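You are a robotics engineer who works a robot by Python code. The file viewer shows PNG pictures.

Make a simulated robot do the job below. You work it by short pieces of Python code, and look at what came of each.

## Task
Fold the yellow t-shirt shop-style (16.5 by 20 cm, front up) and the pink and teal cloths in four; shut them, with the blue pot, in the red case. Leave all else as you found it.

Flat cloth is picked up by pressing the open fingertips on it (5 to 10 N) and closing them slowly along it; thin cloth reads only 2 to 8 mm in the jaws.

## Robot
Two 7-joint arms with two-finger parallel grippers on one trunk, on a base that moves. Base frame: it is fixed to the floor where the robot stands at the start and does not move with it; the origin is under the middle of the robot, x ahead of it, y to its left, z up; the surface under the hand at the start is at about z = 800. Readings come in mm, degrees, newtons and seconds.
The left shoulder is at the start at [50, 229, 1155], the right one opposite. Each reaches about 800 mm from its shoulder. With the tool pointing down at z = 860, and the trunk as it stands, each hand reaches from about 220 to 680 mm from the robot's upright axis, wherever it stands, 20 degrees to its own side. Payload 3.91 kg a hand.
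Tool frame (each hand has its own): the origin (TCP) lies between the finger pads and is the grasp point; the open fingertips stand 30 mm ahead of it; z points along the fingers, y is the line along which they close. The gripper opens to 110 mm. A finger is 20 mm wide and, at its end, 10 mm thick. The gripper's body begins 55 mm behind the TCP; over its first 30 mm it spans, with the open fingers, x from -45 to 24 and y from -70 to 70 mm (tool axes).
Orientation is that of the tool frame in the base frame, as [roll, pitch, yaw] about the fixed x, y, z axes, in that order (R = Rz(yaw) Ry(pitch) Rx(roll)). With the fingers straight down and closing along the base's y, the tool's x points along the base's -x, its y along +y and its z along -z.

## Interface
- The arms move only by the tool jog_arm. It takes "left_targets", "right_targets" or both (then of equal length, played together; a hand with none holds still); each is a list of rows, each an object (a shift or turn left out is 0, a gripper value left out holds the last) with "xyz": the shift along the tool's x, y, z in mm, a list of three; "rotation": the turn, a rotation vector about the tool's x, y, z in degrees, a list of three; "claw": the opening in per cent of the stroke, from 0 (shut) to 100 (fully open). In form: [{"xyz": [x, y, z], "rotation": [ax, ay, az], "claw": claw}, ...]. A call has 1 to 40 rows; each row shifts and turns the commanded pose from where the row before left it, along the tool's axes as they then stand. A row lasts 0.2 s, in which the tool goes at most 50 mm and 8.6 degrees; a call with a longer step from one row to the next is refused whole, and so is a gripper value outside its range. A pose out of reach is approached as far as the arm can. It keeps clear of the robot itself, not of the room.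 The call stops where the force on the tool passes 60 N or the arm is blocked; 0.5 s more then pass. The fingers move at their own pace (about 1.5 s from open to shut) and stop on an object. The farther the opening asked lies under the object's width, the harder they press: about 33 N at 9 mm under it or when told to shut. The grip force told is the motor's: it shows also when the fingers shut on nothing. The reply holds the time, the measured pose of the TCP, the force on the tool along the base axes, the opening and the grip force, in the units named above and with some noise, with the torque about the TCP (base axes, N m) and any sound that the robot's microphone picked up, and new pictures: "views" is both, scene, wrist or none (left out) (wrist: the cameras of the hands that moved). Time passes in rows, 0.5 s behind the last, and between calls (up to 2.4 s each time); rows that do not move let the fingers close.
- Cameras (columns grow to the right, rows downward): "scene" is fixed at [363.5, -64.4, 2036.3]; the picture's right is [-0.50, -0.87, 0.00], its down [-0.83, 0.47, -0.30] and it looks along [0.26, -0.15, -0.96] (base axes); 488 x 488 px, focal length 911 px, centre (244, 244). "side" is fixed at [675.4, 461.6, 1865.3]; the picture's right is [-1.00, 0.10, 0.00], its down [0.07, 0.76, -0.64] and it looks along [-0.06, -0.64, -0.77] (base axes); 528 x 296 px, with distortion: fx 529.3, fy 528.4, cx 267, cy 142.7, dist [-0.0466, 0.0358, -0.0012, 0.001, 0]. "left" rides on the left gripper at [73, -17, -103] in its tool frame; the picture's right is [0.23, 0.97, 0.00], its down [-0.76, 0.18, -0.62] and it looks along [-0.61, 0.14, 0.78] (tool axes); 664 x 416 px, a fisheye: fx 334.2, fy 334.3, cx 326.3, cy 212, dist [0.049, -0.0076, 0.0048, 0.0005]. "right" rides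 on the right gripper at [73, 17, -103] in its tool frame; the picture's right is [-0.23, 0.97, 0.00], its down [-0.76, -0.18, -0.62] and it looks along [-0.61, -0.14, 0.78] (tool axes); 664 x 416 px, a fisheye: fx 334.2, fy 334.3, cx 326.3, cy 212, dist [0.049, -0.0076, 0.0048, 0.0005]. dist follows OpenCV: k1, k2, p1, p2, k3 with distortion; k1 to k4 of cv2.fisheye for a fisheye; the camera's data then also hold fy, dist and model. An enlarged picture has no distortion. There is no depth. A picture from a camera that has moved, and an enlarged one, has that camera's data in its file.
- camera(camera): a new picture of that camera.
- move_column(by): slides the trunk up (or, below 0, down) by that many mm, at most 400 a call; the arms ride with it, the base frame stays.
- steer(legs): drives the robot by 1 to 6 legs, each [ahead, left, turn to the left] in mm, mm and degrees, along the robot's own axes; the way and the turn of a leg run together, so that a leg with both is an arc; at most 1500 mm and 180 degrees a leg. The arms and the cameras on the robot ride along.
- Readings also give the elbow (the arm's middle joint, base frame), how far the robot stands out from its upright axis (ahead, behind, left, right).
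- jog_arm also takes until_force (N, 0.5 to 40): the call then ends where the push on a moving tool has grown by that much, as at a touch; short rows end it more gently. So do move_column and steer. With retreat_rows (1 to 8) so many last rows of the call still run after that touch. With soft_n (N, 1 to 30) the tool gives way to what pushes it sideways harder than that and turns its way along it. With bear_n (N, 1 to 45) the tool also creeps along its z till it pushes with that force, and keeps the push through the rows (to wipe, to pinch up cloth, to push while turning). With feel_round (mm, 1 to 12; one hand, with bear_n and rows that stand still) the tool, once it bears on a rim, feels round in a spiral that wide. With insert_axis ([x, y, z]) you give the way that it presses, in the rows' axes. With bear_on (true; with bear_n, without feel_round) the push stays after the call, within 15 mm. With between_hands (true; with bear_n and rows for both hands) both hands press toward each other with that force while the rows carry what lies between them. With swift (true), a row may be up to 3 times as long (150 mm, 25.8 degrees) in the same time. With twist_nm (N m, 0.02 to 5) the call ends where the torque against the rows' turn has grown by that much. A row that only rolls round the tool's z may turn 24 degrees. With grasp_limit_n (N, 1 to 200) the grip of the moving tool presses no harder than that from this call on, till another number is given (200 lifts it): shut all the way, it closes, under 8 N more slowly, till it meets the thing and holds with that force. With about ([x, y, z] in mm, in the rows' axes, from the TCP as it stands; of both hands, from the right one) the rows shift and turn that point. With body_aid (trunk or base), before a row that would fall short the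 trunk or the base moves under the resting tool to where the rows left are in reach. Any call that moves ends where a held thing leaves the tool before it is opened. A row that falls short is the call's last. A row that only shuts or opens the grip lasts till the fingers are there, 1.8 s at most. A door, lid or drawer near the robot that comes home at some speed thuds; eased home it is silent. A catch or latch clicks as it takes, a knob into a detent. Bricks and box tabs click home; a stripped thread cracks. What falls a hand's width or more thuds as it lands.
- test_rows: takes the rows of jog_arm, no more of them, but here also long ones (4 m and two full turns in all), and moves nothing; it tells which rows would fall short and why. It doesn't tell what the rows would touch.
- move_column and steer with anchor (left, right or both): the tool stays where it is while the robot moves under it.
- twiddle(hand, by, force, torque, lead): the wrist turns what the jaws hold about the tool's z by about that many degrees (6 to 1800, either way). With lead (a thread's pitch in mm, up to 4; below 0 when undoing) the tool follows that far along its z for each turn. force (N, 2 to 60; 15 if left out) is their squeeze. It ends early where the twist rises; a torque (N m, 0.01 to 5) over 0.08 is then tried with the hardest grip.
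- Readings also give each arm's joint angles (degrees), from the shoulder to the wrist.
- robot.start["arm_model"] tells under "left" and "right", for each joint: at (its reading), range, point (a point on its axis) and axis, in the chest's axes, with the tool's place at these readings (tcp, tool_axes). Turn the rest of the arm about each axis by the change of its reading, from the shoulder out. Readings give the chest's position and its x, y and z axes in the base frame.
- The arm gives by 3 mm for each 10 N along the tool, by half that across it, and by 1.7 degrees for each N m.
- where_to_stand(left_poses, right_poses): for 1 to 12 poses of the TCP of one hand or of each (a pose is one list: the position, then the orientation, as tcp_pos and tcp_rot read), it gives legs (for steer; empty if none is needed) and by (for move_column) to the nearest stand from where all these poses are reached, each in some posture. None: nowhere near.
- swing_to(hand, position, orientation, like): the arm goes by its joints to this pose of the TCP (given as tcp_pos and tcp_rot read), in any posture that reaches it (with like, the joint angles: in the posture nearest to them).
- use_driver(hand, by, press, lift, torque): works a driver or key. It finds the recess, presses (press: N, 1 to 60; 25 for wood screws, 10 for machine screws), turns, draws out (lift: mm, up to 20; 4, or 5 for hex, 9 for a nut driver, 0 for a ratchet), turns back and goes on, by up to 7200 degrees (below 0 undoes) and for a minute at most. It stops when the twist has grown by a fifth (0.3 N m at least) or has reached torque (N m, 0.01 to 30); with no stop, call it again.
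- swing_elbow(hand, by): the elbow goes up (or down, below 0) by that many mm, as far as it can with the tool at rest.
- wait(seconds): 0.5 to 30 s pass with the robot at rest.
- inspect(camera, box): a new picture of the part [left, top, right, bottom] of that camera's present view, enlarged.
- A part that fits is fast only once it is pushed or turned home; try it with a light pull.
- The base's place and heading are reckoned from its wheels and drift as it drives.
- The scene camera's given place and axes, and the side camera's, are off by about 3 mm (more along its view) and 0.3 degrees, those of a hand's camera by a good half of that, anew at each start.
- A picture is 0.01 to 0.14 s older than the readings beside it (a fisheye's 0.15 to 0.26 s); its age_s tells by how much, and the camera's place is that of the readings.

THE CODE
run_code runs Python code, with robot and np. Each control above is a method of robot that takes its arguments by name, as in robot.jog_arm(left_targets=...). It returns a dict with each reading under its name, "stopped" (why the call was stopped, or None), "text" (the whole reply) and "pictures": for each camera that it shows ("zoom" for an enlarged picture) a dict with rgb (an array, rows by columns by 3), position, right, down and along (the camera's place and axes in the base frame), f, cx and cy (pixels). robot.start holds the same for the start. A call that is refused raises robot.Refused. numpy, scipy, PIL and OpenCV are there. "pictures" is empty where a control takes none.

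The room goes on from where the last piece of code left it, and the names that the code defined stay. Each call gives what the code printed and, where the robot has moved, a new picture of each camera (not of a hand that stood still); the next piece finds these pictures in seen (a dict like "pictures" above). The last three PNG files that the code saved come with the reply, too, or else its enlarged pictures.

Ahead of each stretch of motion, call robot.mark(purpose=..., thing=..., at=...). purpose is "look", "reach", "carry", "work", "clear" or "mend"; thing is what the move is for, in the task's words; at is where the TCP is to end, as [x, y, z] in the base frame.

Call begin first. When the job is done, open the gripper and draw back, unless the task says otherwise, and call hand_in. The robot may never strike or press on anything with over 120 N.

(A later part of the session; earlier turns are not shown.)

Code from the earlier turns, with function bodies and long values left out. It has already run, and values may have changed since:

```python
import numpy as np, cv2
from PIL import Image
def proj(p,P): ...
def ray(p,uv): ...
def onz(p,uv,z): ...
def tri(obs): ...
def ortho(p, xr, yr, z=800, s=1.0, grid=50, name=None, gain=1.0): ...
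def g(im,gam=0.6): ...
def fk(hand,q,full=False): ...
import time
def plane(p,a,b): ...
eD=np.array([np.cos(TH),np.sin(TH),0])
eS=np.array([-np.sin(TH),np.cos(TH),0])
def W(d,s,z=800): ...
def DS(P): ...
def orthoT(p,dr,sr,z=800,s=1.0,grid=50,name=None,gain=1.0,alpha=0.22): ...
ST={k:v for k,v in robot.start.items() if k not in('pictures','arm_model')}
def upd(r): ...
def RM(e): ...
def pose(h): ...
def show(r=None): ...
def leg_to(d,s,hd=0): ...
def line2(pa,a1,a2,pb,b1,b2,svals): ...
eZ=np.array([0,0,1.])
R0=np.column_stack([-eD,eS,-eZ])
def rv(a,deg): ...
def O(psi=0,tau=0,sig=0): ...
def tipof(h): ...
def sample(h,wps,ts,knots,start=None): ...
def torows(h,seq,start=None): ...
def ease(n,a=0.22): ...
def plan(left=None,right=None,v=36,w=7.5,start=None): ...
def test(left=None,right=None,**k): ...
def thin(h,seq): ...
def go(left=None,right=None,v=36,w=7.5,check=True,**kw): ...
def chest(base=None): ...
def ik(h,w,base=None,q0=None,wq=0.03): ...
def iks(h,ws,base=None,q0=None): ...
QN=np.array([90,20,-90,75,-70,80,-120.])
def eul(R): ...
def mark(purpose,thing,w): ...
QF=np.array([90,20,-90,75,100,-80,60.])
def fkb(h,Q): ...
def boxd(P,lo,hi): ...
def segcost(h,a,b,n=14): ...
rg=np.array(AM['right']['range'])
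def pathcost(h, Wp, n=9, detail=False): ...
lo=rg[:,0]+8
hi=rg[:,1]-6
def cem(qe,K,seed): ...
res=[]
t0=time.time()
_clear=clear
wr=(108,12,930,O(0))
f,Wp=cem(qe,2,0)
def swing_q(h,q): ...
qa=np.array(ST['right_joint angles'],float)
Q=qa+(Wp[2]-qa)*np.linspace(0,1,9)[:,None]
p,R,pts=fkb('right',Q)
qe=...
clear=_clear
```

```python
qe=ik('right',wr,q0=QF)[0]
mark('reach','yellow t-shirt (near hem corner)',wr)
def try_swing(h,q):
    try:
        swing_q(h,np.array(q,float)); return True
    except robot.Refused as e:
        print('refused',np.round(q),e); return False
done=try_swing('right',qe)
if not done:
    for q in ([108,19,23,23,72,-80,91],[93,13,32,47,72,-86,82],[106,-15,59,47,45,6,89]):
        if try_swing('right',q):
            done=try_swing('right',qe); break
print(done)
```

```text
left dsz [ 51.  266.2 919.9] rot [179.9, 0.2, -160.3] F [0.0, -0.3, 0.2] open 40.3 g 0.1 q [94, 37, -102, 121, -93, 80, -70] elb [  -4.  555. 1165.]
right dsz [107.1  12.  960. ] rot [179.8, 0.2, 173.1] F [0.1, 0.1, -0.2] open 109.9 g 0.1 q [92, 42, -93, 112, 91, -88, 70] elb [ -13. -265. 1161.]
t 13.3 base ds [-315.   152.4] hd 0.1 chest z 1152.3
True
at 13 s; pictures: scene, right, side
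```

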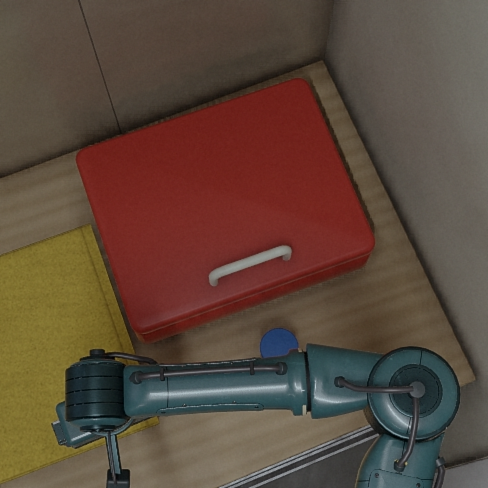

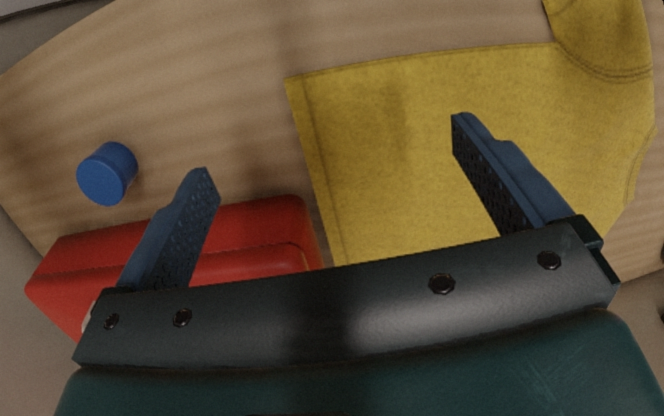

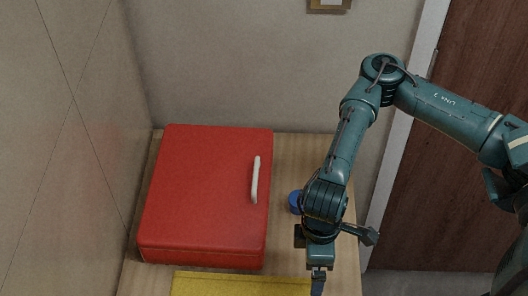

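```python
def cam(h): return robot.camera(camera=h)['pictures'][h]
def zoomat(h,dr,sr,z=802,pic=None):
    p=pic or cam(h)
    uv=proj(p,np.array([W(d,s,z) for d in dr for s in sr]+[W(np.mean(dr),s,z) for s in sr]+[W(d,np.mean(sr),z) for d in dr]))
    H,Wd=p['rgb'].shape[:2]
    b=[max(0,uv[:,0].min()),max(0,uv[:,1].min()),min(Wd,uv[:,0].max()),min(H,uv[:,1].max())]
    return robot.inspect(camera=h,box=[int(x) for x in b])['pictures']['zoom']
def tips(im,dr,sr,s,w,col=(255,0,255)):
    R=w[3]; o=w[4]; c=W(*w[:3])
    for sg in(1,-1):
        pts=[DS(c+R@np.array([x,sg*(o/2+y),0])) for x,y in((-10,0),(10,0),(10,10),(-10,10))]
        cv2.polylines(im,[np.array([[(sr[1]-p[1])*s,(dr[1]-p[0])*s] for p in pts]).round().astype(np.int32)],True,col,1)
    return im
def view(h,dr,sr,z=802,s=3,grid=20,w=None,zoom=True,gain=1.2):
    p=zoomat(h,dr,sr,z) if zoom else cam(h)
    im=orthoT(p,dr,sr,z,s,grid,None,gain)
    if w is not None: tips(im,dr,sr,s,w)
    view.last=p
    return im
def save(name,*ims):
    H=max(i.shape[0] for i in ims); Image.fromarray(np.hstack([np.pad(i,((0,H-i.shape[0]),(0,4),(0,0))) for i in ims])).save(name)
a=view('left',(-10,170),(170,370),804,w=(48,264,800,O(27),40))
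b=view('right',(40,220),(-70,130),804,w=(115,17,800,O(0),40))
save('a.png',a,b)
orthoT(cam('right'),(-20,520),(-420,450),803,1.3,50,'b.png',1.2)
```

```text
at 13 s; pictures: a.png, b.png
```

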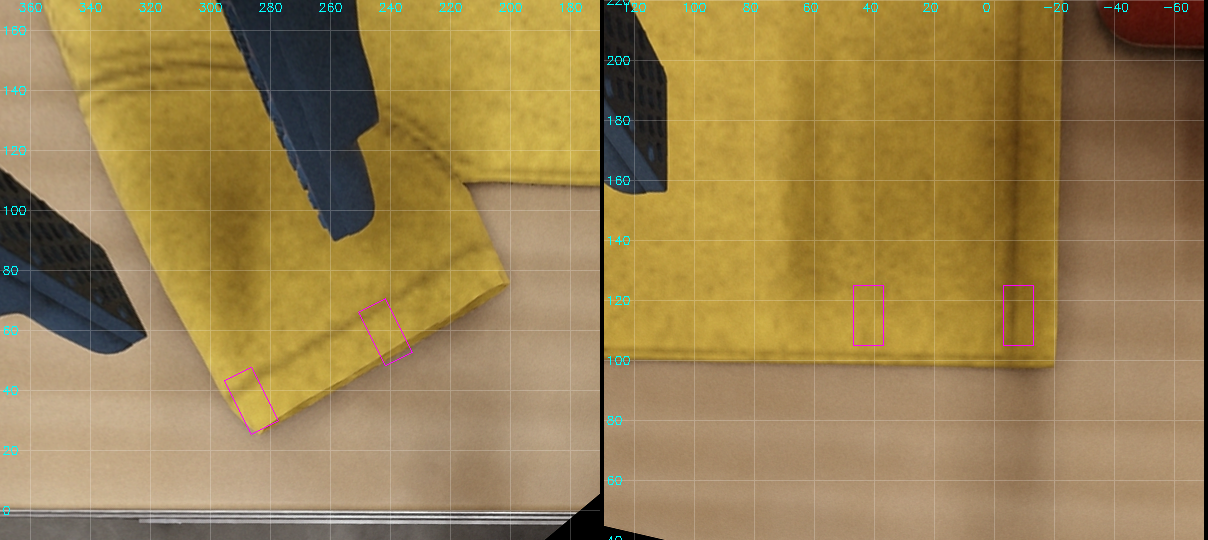

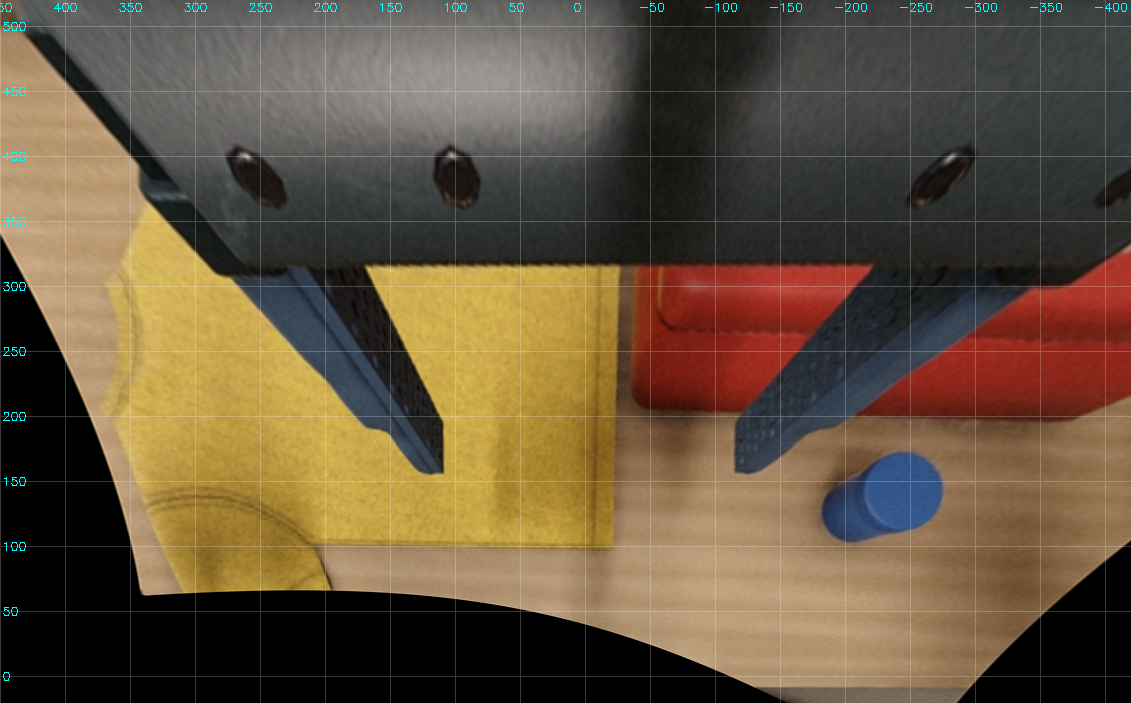

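```python
gl=(51,266,811,O(27),40); gr=(106,13,811,O(0),40)
mark('reach','yellow t-shirt (near sleeve and hem corner)',gr)
go(left=[gl],right=[gr],v=26)
def still(n): return [{'xyz':[0,0,0]} for _ in range(n)]
mark('work','yellow t-shirt (pinch up the near side)',(106,13,802))
r=upd(robot.jog_arm(left_targets=still(7),right_targets=still(7),bear_n=7)); show(r)
print(tipof('left'),tipof('right'))
```

```text
left dsz [ 50.3 265.9 840.6] rot [-179.9, -0.2, -159.8] F [0.1, -0.2, 0.3] open 40.3 g 0.0 q [85, 35, -109, 116, -104, 72, -69] elb [   0.  547. 1125.]
right dsz [106.9  13.  841.1] rot [-179.6, -0.3, 173.1] F [-0.1, 0.0, 0.3] open 39.9 g 0.0 q [80, 39, -100, 106, 77, -77, 70] elb [  -8. -253. 1107.]
t 14.9 base ds [-315.   152.4] hd 0.1 chest z 1156.1
left joints allow a turn about the tool's z of: [100.0, -250.0]  |right joints allow a turn about the tool's z of: [100.0, -240.0]
left dsz [ 50.2 265.8 830.4] rot [-179.8, -0.1, -159.8] F [-0.1, 1.0, 7.6] open 40.3 g 0.1 q [83, 35, -109, 115, -105, 72, -69] elb [1.000e+00 5.460e+02 1.119e+03]
right dsz [106.5  12.9 832.3] rot [-179.6, -0.1, 173.0] F [-1.1, -0.7, 7.5] open 39.9 g 0.3 q [79, 38, -101, 106, 76, -76, 70] elb [  -9. -251. 1102.]
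t 16.5 base ds [-315.   152.4] hd 0.1 chest z 1156.1
left joints allow a turn about the tool's z of: [100.0, -250.0]  |right joints allow a turn about the tool's z of: [100.0, -240.0]
[ 50.18286153 265.6797306  800.40022846] [106.47221736  12.66863351 802.30077677]
at 17 s; pictures: scene, right, left, side
```

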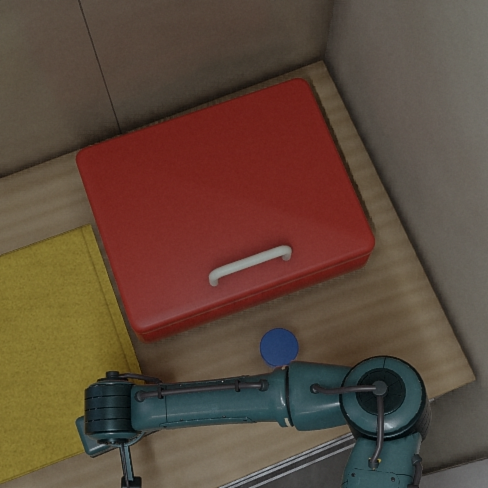

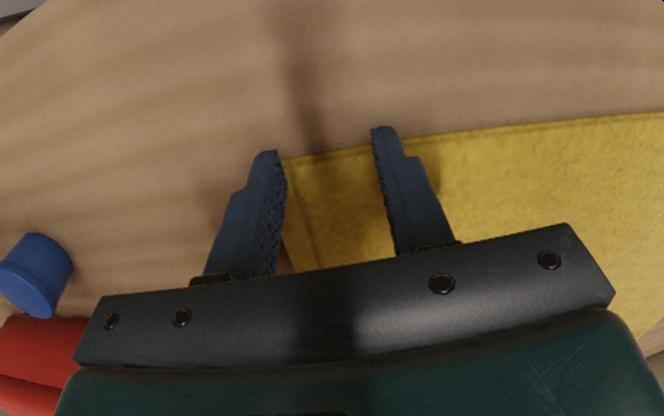

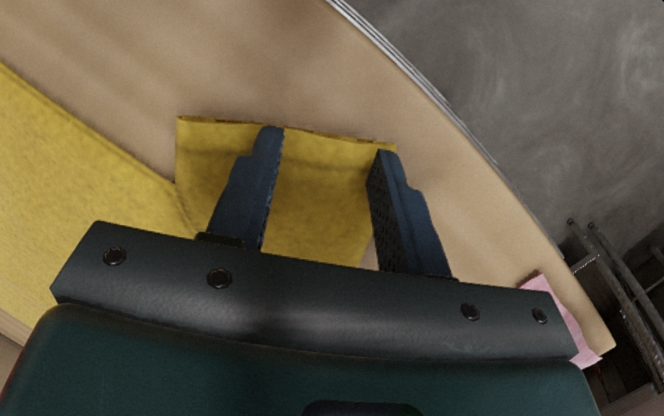

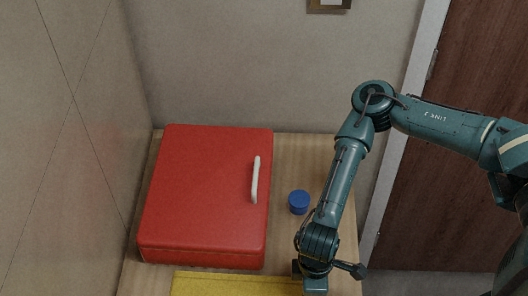

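```python
def closing(o0,shift,n=None,pre=2,post=3,step=4.4):
    n=n or int(np.ceil(o0/step)); rows=still(pre)
    m=max(1,int(round((o0-6)/o0*n)))
    for i in range(n):
        rows.append({'xyz':[0,float(shift/m) if i<m else 0.,0],'claw':float(max(0,o0*(1-(i+1)/n))/1.1)})
    return rows+still(post)
r=upd(robot.jog_arm(left_targets=closing(40,-12),right_targets=closing(40,15),bear_n=7)); show(r)
zl=robot.inspect(camera='left',box=[230,70,430,270])['pictures']['zoom']; zr=robot.inspect(camera='right',box=[230,70,430,270])['pictures']['zoom']
save('a.png',g(zl['rgb'],.75),g(zr['rgb'],.75))
```

```text
left dsz [ 56.4 254.8 830.6] rot [-179.9, -0.2, -160.0] F [-0.1, 1.4, 6.3] open 4.3 g 8.9 q [83, 33, -109, 113, -104, 72, -70] elb [   6.  535. 1118.]
right dsz [106.6  27.5 832.4] rot [-179.6, 0.1, 172.8] F [-0.6, -1.6, 8.7] open 2.3 g 33.1 q [78, 36, -100, 105, 76, -76, 72] elb [  -2. -241. 1098.]
t 24.7 base ds [-315.   152.4] hd 0.1 chest z 1156.0
left joints allow a turn about the tool's z of: [100.0, -250.0]  |right joints allow a turn about the tool's z of: [100.0, -240.0]
at 25 s; pictures: scene, right, left, side, a.png
```

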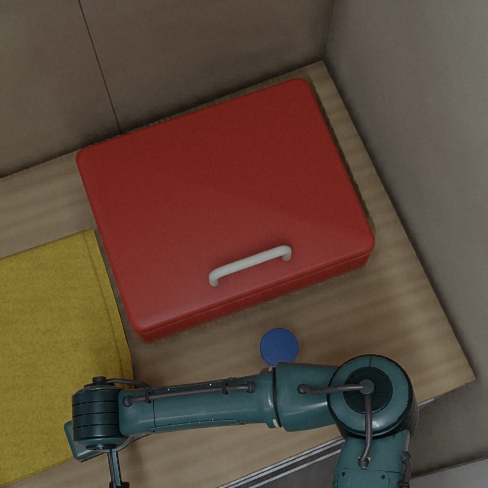

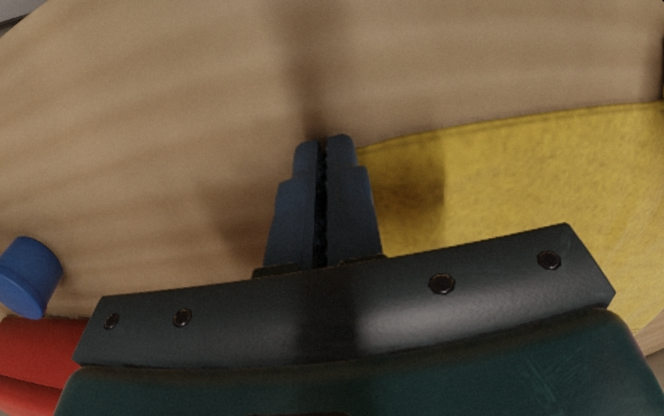

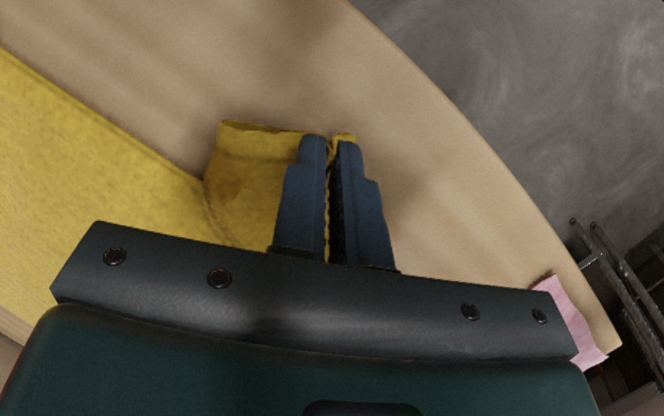

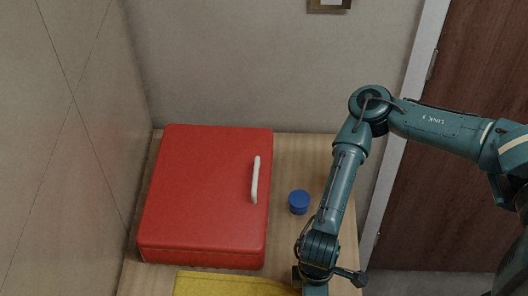

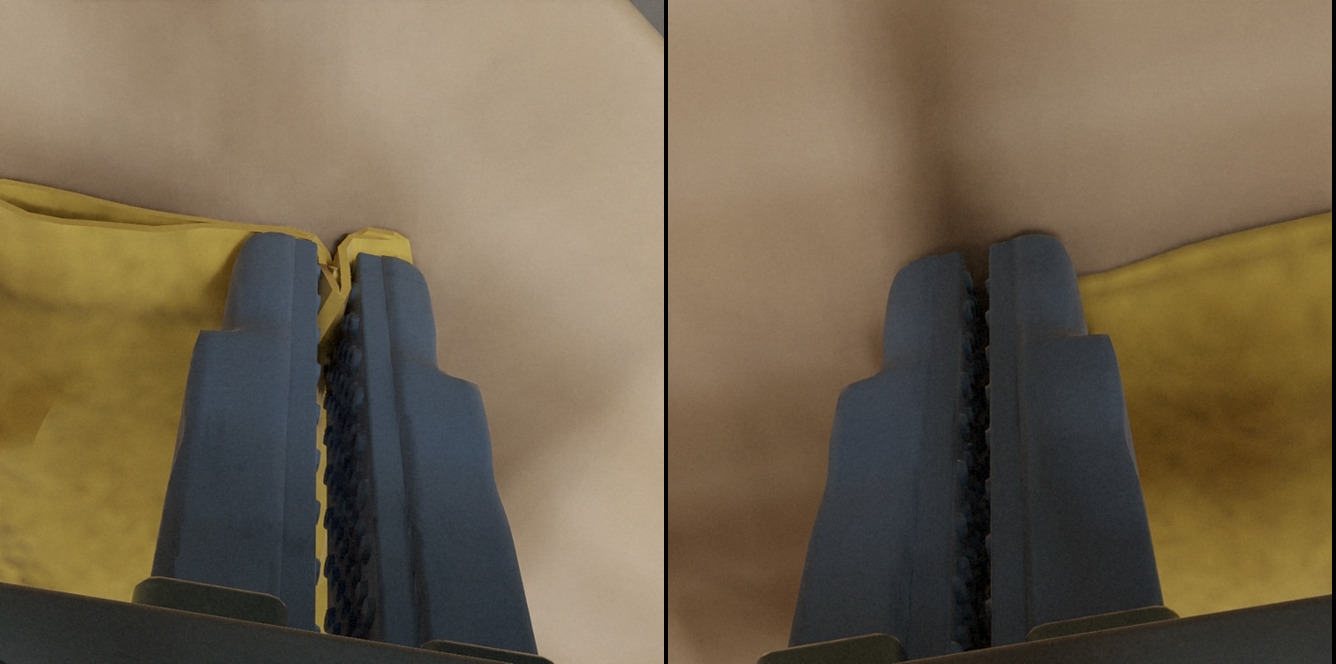

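```python
def go(left=None,right=None,v=36,w=7.5,claw=None,hold=0,**kw):
    a=plan(left,right,v,w)
    if claw:
        for h,c in claw.items():
            if h+'_targets' in a: a[h+'_targets'][0]['claw']=c
    for k in a: a[k]+=still(hold)
    n=len(list(a.values())[0]); assert n<=40,n
    r=upd(robot.jog_arm(**a,**kw)); show(r); return r
def show(r=None):
    if r is not None and r.get('stopped'): print('STOPPED:',r['stopped'])
    for h in('left','right'):
        print(h,'tip',tipof(h).round(1),'rot',ST[h+'_tcp_rot'],'F',ST[h+'_contact_force'],'open',ST[h+'_opening'],'g',ST[h+'_grasp_force'],'q',np.round(ST[h+'_joint angles']).astype(int).tolist(),'elb',DS(ST[h+'_elbow']).round(0))
    b=ST['robot x, y, heading']; print('t',ST['time'],'base ds',DS(b[:2])[:2].round(1),'hd',round(b[2]+7,1),'chest z',ST['chest position'][2])
    if r is not None:
        ex=[l for l in r['text'].split('\n') if not any(l.startswith(k) for k in('time','left_','right_','trunk travel','robot x','stands out','chest','left joints allow','right joints allow'))]
        if ex: print('  |'.join(ex))
mark('work','yellow t-shirt (draw it nearer by its near side)',(-5,55,830))
a=plan(left=[(50,258,822,O(27))],right=[(98,28,824,O(0))],v=10)
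for k in a: a[k]=[{'xyz':[0,0,0],'claw':0}]+a[k]
r=upd(robot.jog_arm(**a)); show(r)
def fz(h,box=[200,60,460,290]): return g(robot.inspect(camera=h,box=box)['pictures']['zoom']['rgb'],.75)
save('a.png',fz('left'),fz('right'))
```

```text
left tip [ 49.7 257.9 818.7] rot [179.8, 0.0, -160.0] F [0.0, -0.3, 0.0] open 4.3 g 8.3 q [85, 34, -108, 116, -103, 74, -68] elb [   4.  541. 1127.]
right tip [ 98.   28.7 820.5] rot [179.7, 0.0, 172.8] F [-0.1, 0.2, 0.0] open 2.3 g 32.6 q [79, 38, -99, 108, 77, -78, 73] elb [  -5. -247. 1106.]
t 26.1 base ds [-315.   152.4] hd 0.1 chest z 1156.0
at 26 s; pictures: scene, right, left, side, a.png
```

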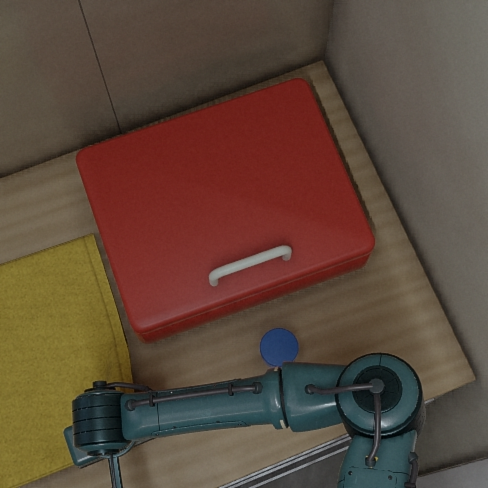

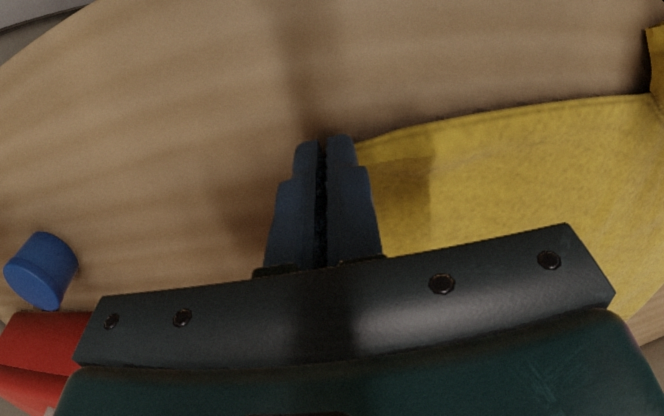

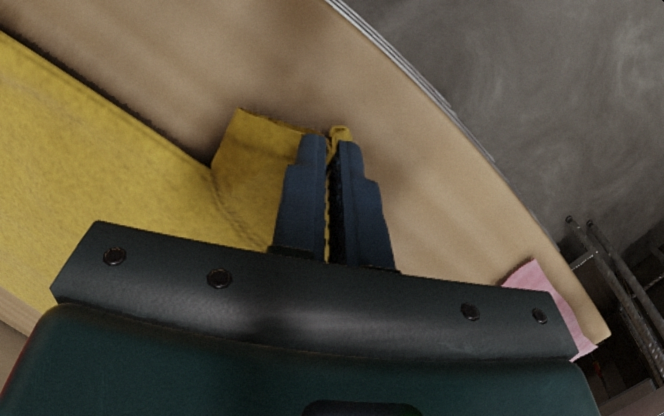

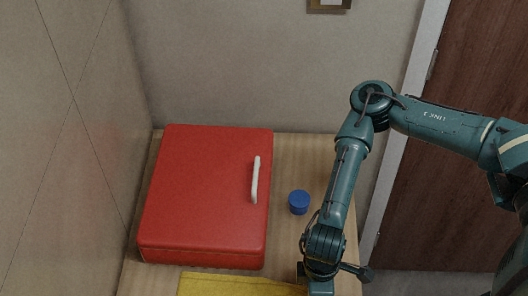

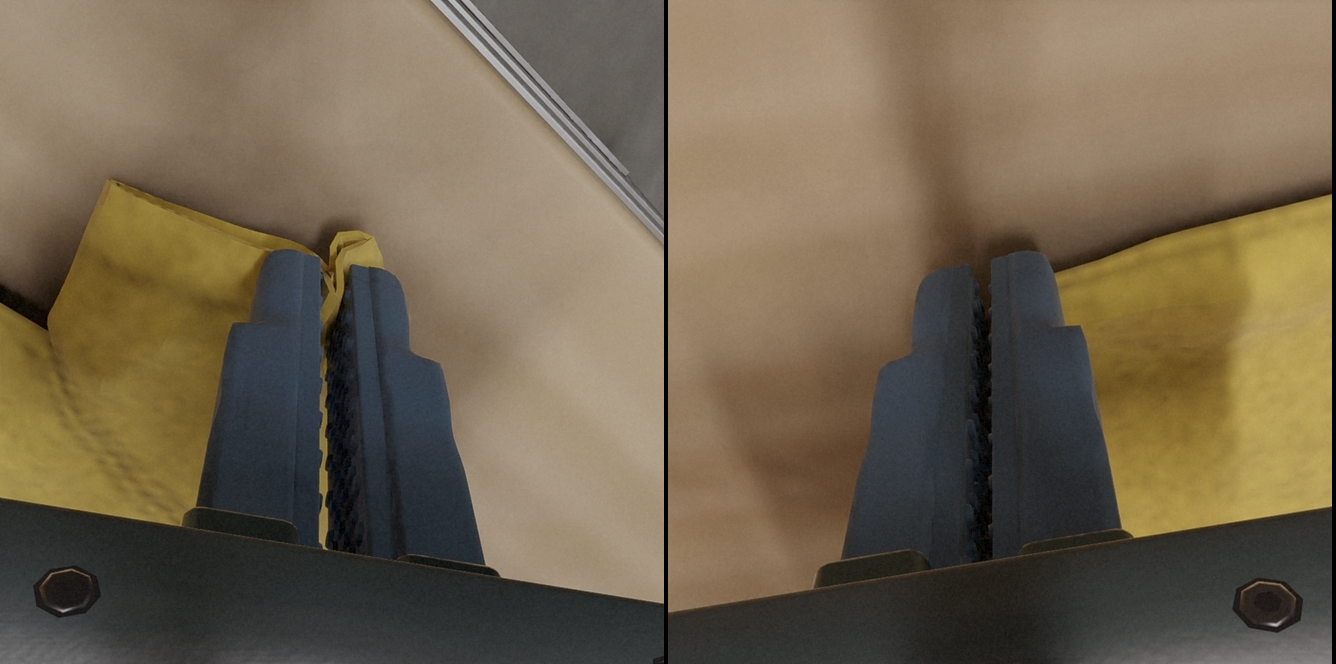

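```python
wl=[(-58,281,838,O(27))]; wr_=[(-10,52,828,O(0))]
test(left=wl,right=wr_,v=16)
go(left=wl,right=wr_,v=16)
```

```text
9 rows: every row is in reach
left tip [-58.  280.8 838. ] rot [179.8, 0.1, -160.0] F [0.4, -0.2, -0.1] open 4.3 g 8.9 q [85, 40, -110, 140, -110, 78, -51] elb [ -15.  569. 1127.]
right tip [-10.4  51.7 828.8] rot [179.9, -0.3, 173.2] F [-0.1, 0.0, 0.0] open 2.3 g 32.8 q [78, 37, -101, 129, 71, -82, 94] elb [  -5. -245. 1097.]
t 28.3 base ds [-315.   152.4] hd 0.1 chest z 1154.6
at 28 s; pictures: scene, right, left, side
```

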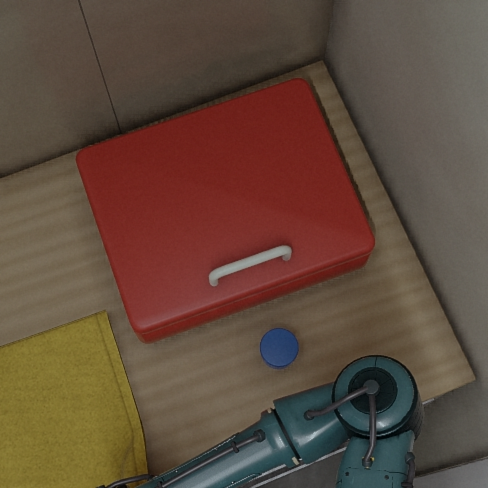

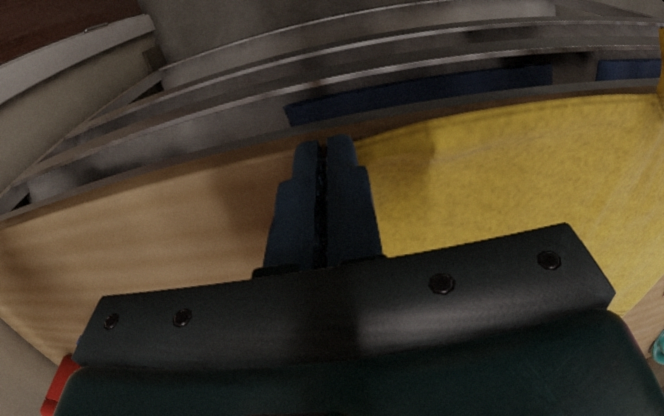

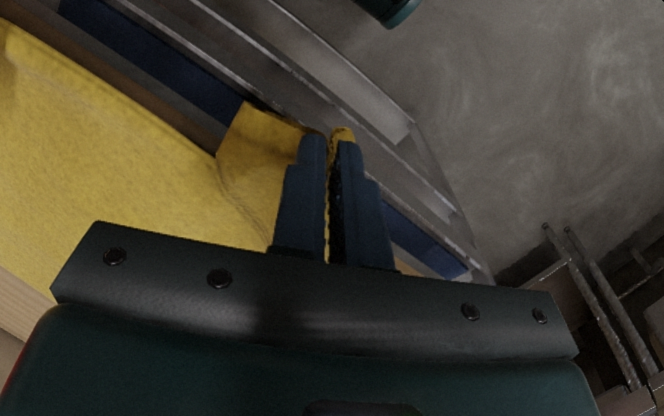

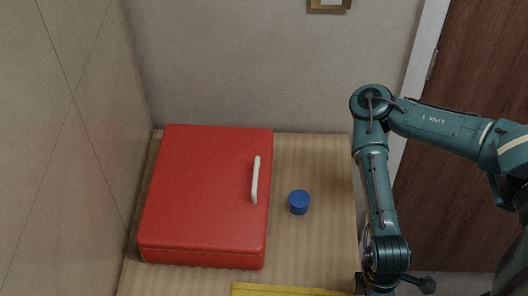

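```python
a=orthoT(cam('left'),(-100,450),(-60,520),803,1.3,50,None,1.1)
b=orthoT(cam('right'),(-100,450),(-60,520),803,1.3,50,None,1.2)
save('a.png',a,b)
orthoT(cam('scene'),(-100,450),(-100,300),803,1.6,50,'b.png',1.4)
```

```text
at 28 s; pictures: a.png, b.png
```

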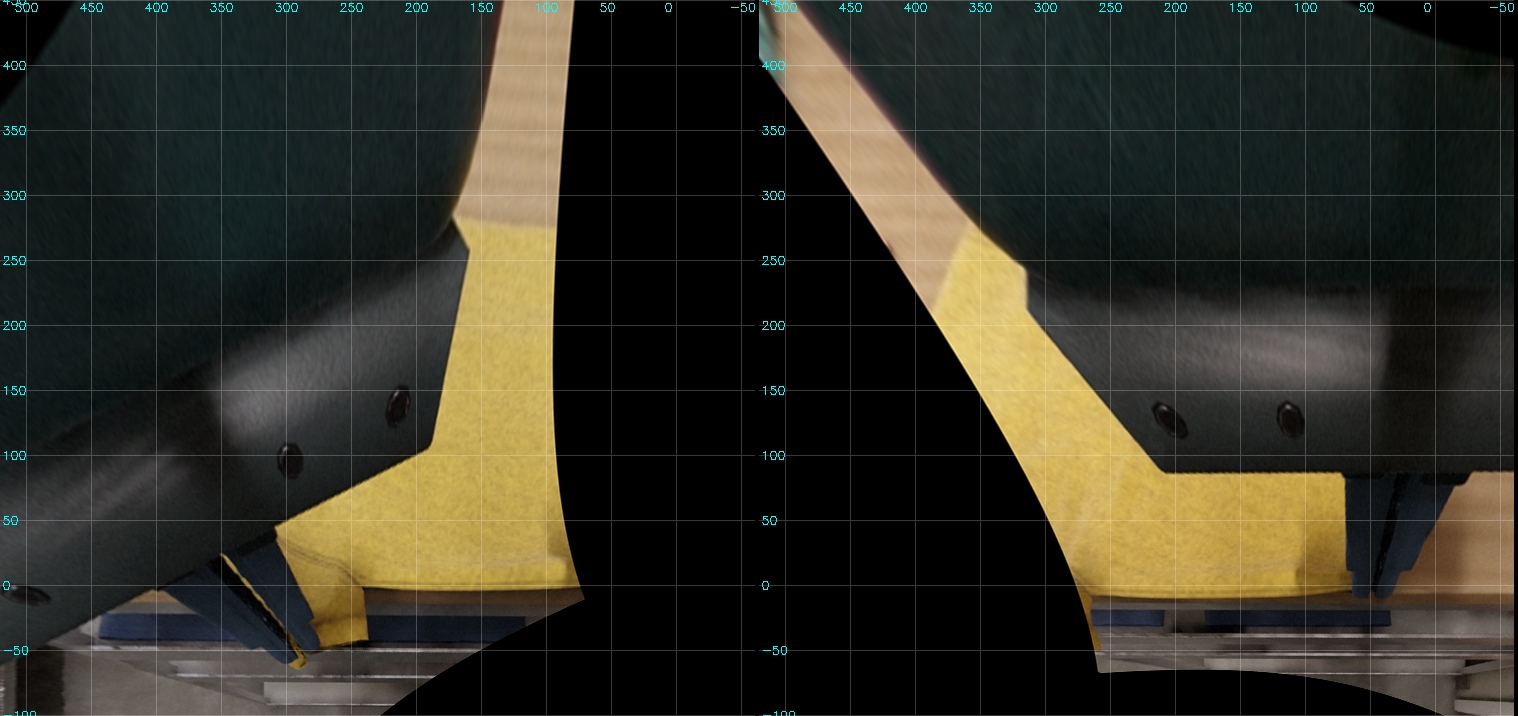

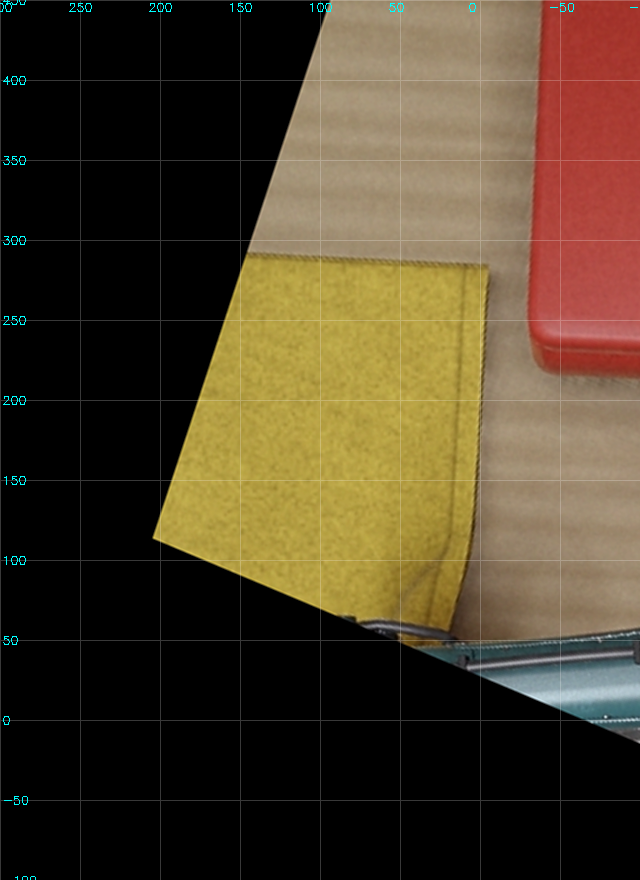

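```python
wl=[(-25,279,880,O(27,-6)),(55,275,902,O(27,-18)),(122,272,872,O(27,-31)),(153,270,818,O(27,-38))]
wr_=[(8,53,843,O(0,-7)),(42,54,850,O(0,-22)),(68,55,837,O(0,-37)),(79,55,817,O(0,-45))]
test(left=wl,right=wr_,v=20)
mark('work','yellow t-shirt (fold the near side over)',wr_[-1])
go(left=wl,right=wr_,v=20)
save('a.png',fz('left',[130,0,530,330]),fz('right',[130,0,530,330]))
```

```text
18 rows: every row is in reach
left tip [152.6 270.6 818. ] rot [161.1, -33.3, -154.2] F [0.4, -0.1, 0.6] open 4.3 g 8.4 q [77, 9, -101, 42, -68, 104, -120] elb [  39.  415. 1084.]
right tip [ 78.4  54.7 817.5] rot [-179.7, -44.9, 172.9] F [-0.3, 0.6, 1.2] open 2.3 g 33.4 q [72, 17, -95, 63, 112, -105, 48] elb [  29. -147. 1062.]
t 32.4 base ds [-315.   152.4] hd 0.1 chest z 1156.2
at 32 s; pictures: scene, right, left, side, a.png
```

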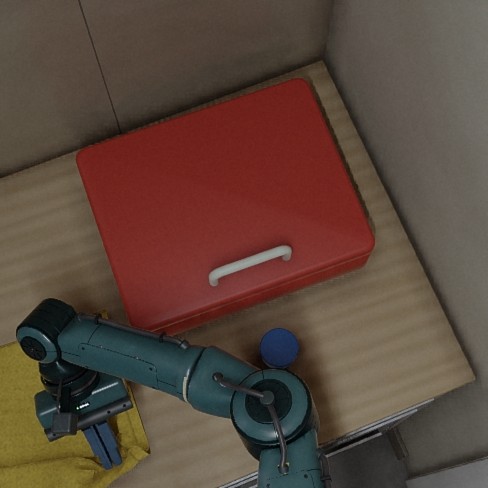

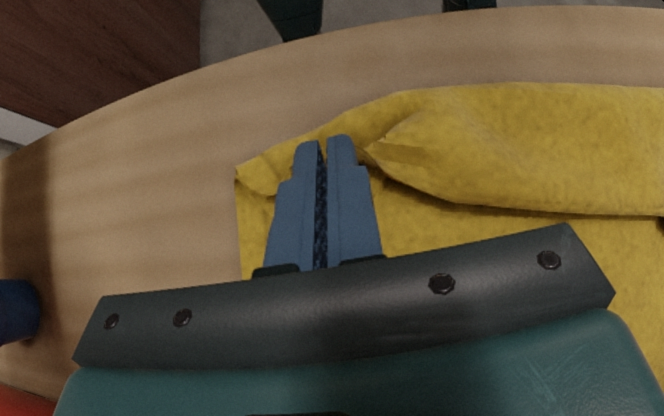

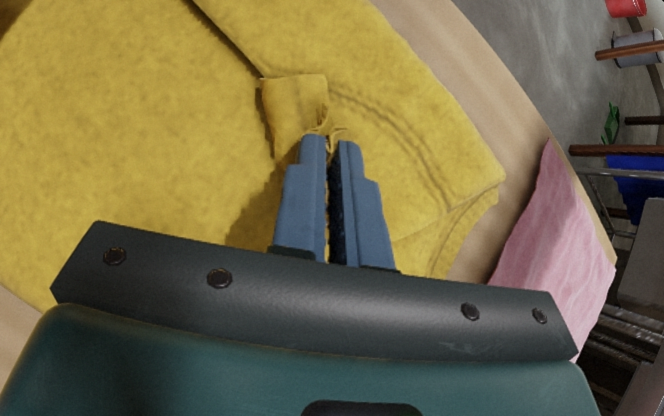

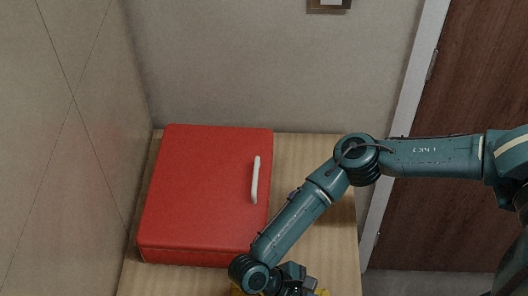

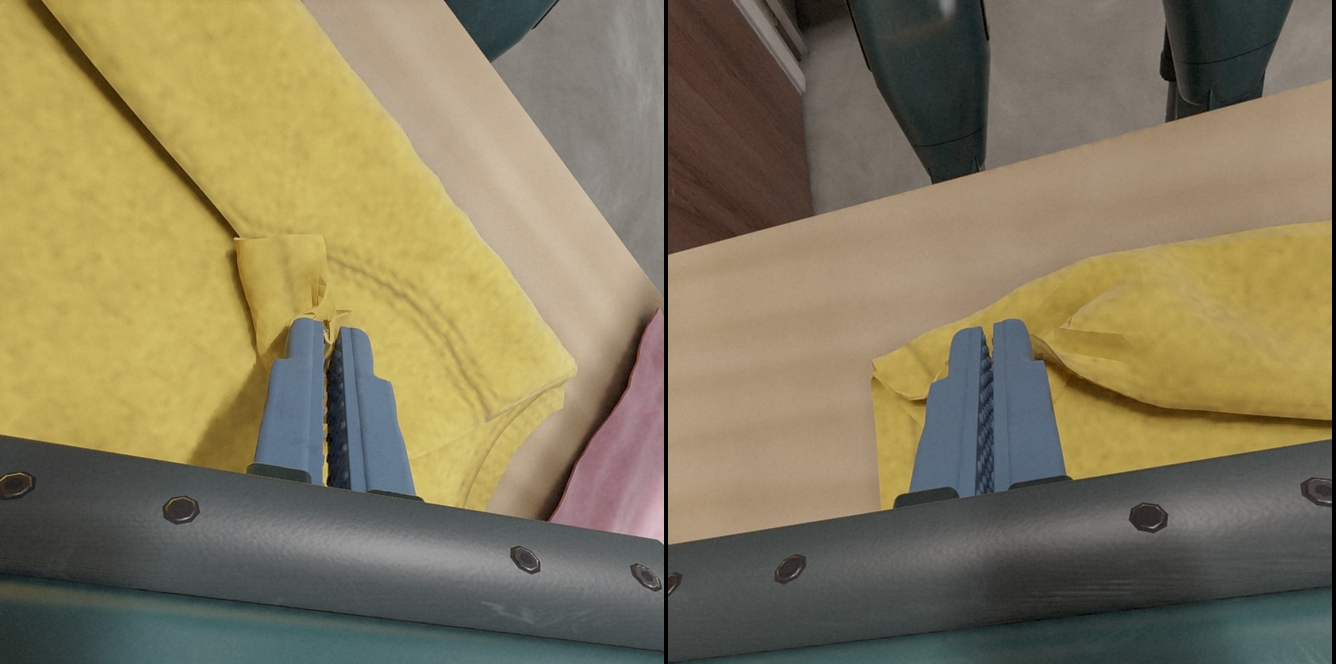

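```python
a=view('left',(-20,240),(130,450),803,s=2.2)
b=view('right',(-20,240),(-40,280),803,s=2.2)
save('a.png',a,b)
c=view('scene',(-20,320),(-40,240),803,s=2.2,gain=1.5)
save('b.png',c)
```

```text
at 32 s; pictures: a.png, b.png
```

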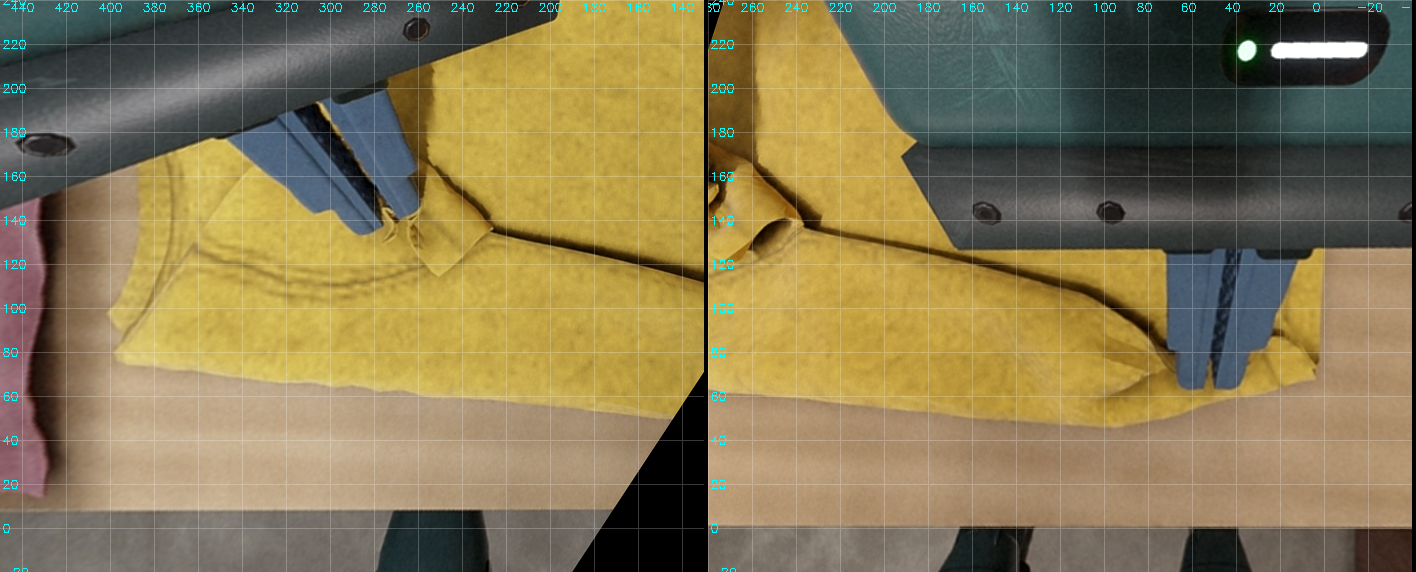

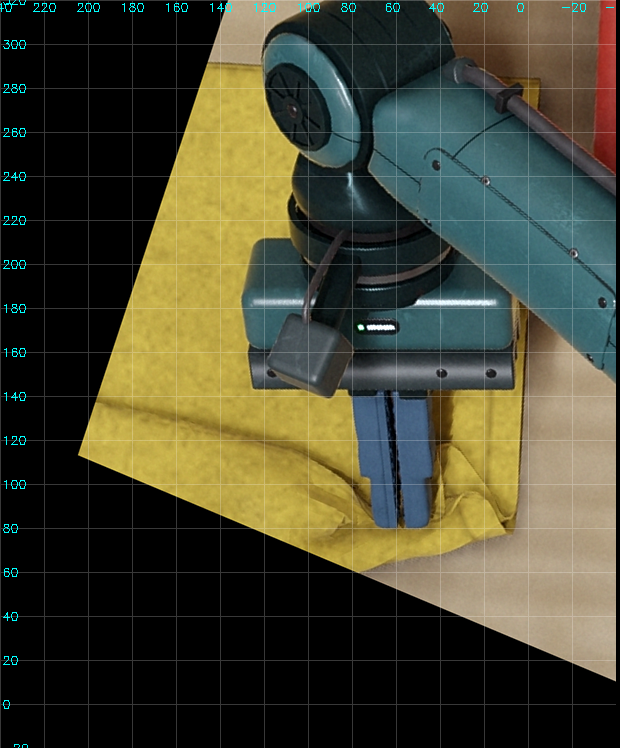

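```python
def O2(psi=0,tau=0,sig=0): return rv(eZ,psi)@rv(eS,-tau)@rv(eD,sig)@R0
wl=[(176,284,813,O2(-4,-27))]; wr_=[(96,48,814,O2(0,-42))]
test(left=wl,right=wr_,v=12)
mark('work','yellow t-shirt (lay the near flap flat)',wr_[-1])
go(left=wl,right=wr_,v=12)
def opening(o0,o1,shift,n=4,pre=4):
    return still(pre)+[{'xyz':[0,float(shift/n),0],'claw':float((o0+(o1-o0)*(i+1)/n)/1.1)} for i in range(n)]
save('a.png',fz('left',[130,0,530,330]),fz('right',[130,0,530,330]))
```

```text
6 rows: every row is in reach
left tip [176.4 283.9 814.1] rot [180.0, -27.0, 169.0] F [-0.5, -0.3, 0.7] open 4.3 g 8.3 q [79, 14, -100, 51, -76, 96, -147] elb [  38.  439. 1095.]
right tip [ 96.3  48.3 815.3] rot [180.0, -42.0, 173.0] F [-1.1, 1.2, 4.5] open 2.3 g 33.0 q [73, 17, -94, 60, 110, -104, 45] elb [  30. -144. 1065.]
t 34.1 base ds [-315.   152.4] hd 0.1 chest z 1156.2
at 34 s; pictures: scene, right, left, side, a.png
```

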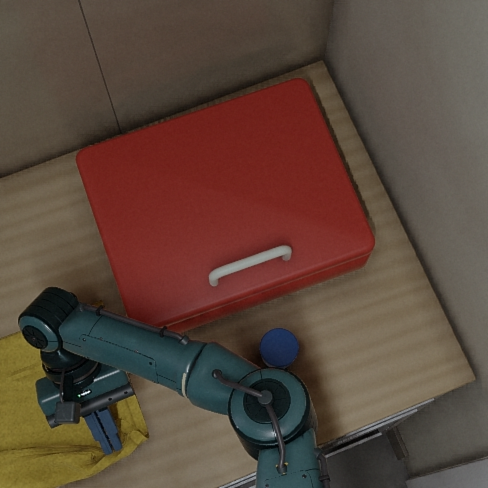

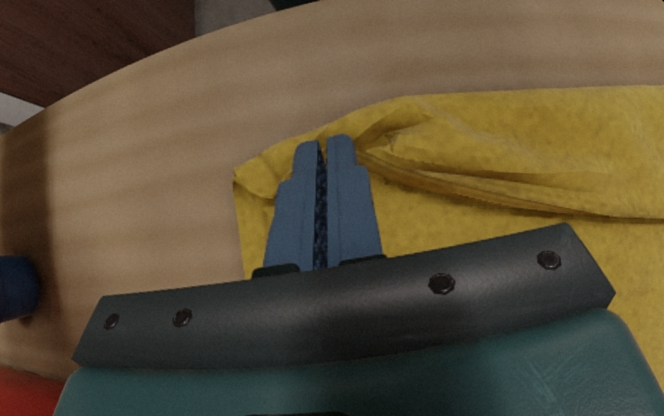

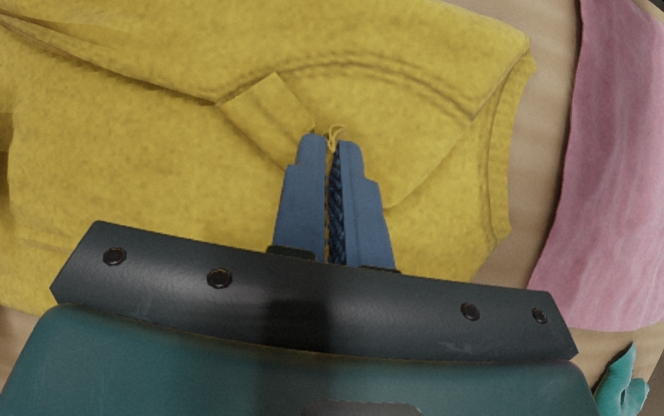

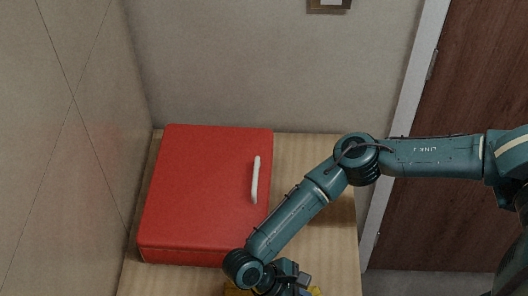

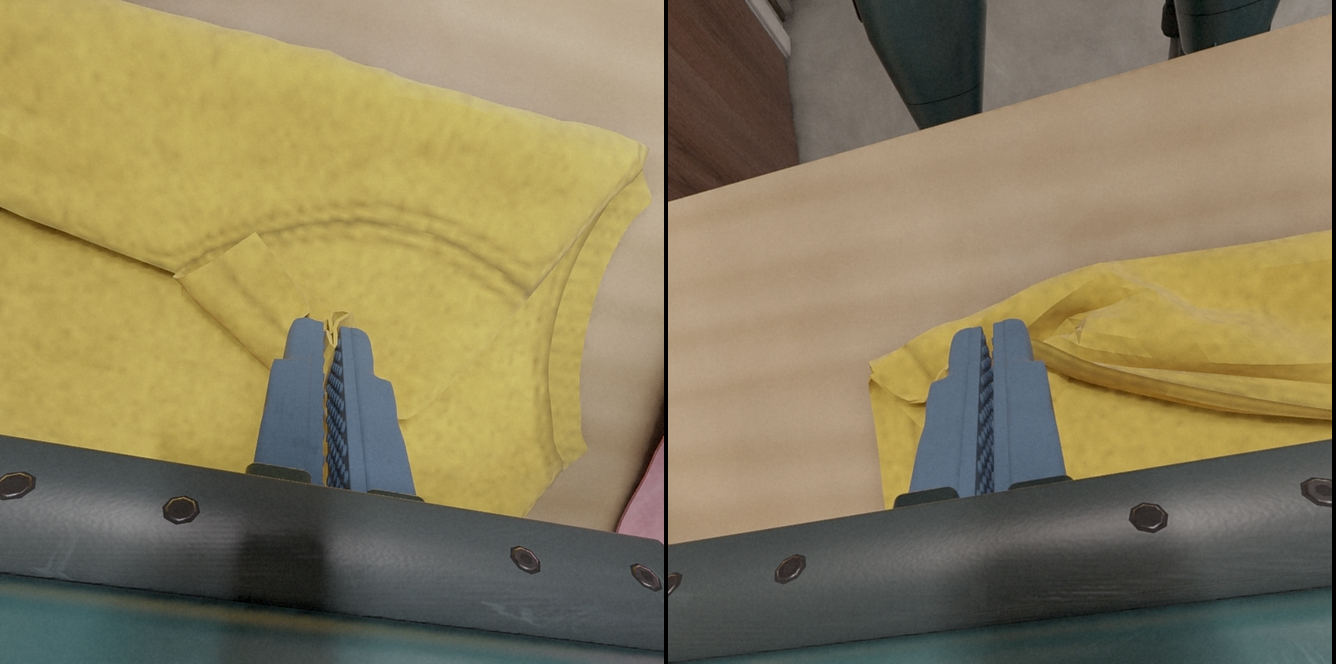

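```python
mark('clear','yellow t-shirt (let go of the near flap)',(96,30,815,O2(0,-42)))
r=upd(robot.jog_arm(left_targets=opening(4,40,16),right_targets=opening(2,40,-18),bear_n=3)); show(r)
tl=tipof('left'); tr=tipof('right')
wl=[(tl[0]+18,tl[1],850,O2(-4,-22)),(300,285,930,O2(-10,8))]; wr_=[(tr[0]+18,tr[1],850,O2(0,-33)),(215,45,935,O2(0,0))]
test(left=wl,right=wr_,v=30)
mark('reach','yellow t-shirt (far sleeve and hem corner)',wr_[-1])
go(left=wl,right=wr_,v=30)
```

```text
left tip [175.6 299.6 811.2] rot [-180.0, -27.1, 169.1] F [0.0, -0.8, 1.1] open 40.3 g 0.2 q [79, 16, -100, 52, -76, 96, -148] elb [  35.  451. 1094.]
right tip [ 96.1  30.  814. ] rot [179.6, -42.1, 173.1] F [0.4, 1.8, 2.2] open 39.9 g 0.5 q [72, 20, -94, 62, 109, -104, 44] elb [  27. -159. 1065.]
t 36.3 base ds [-315.   152.4] hd 0.1 chest z 1156.2
8 rows: every row is in reach
left tip [301.2 285.2 930. ] rot [179.8, 8.0, 162.9] F [-0.1, -0.1, 0.1] open 40.3 g 0.1 q [92, 21, -96, 63, -90, 80, -148] elb [  35.  475. 1166.]
right tip [214.9  45.4 934.2] rot [-179.6, 0.1, 173.1] F [-0.4, 0.1, 0.1] open 39.9 g 0.1 q [90, 26, -91, 81, 90, -90, 56] elb [  30. -191. 1156.]
t 38.8 base ds [-315.   152.4] hd 0.1 chest z 1155.7
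at 39 s; pictures: scene, right, left, side
```

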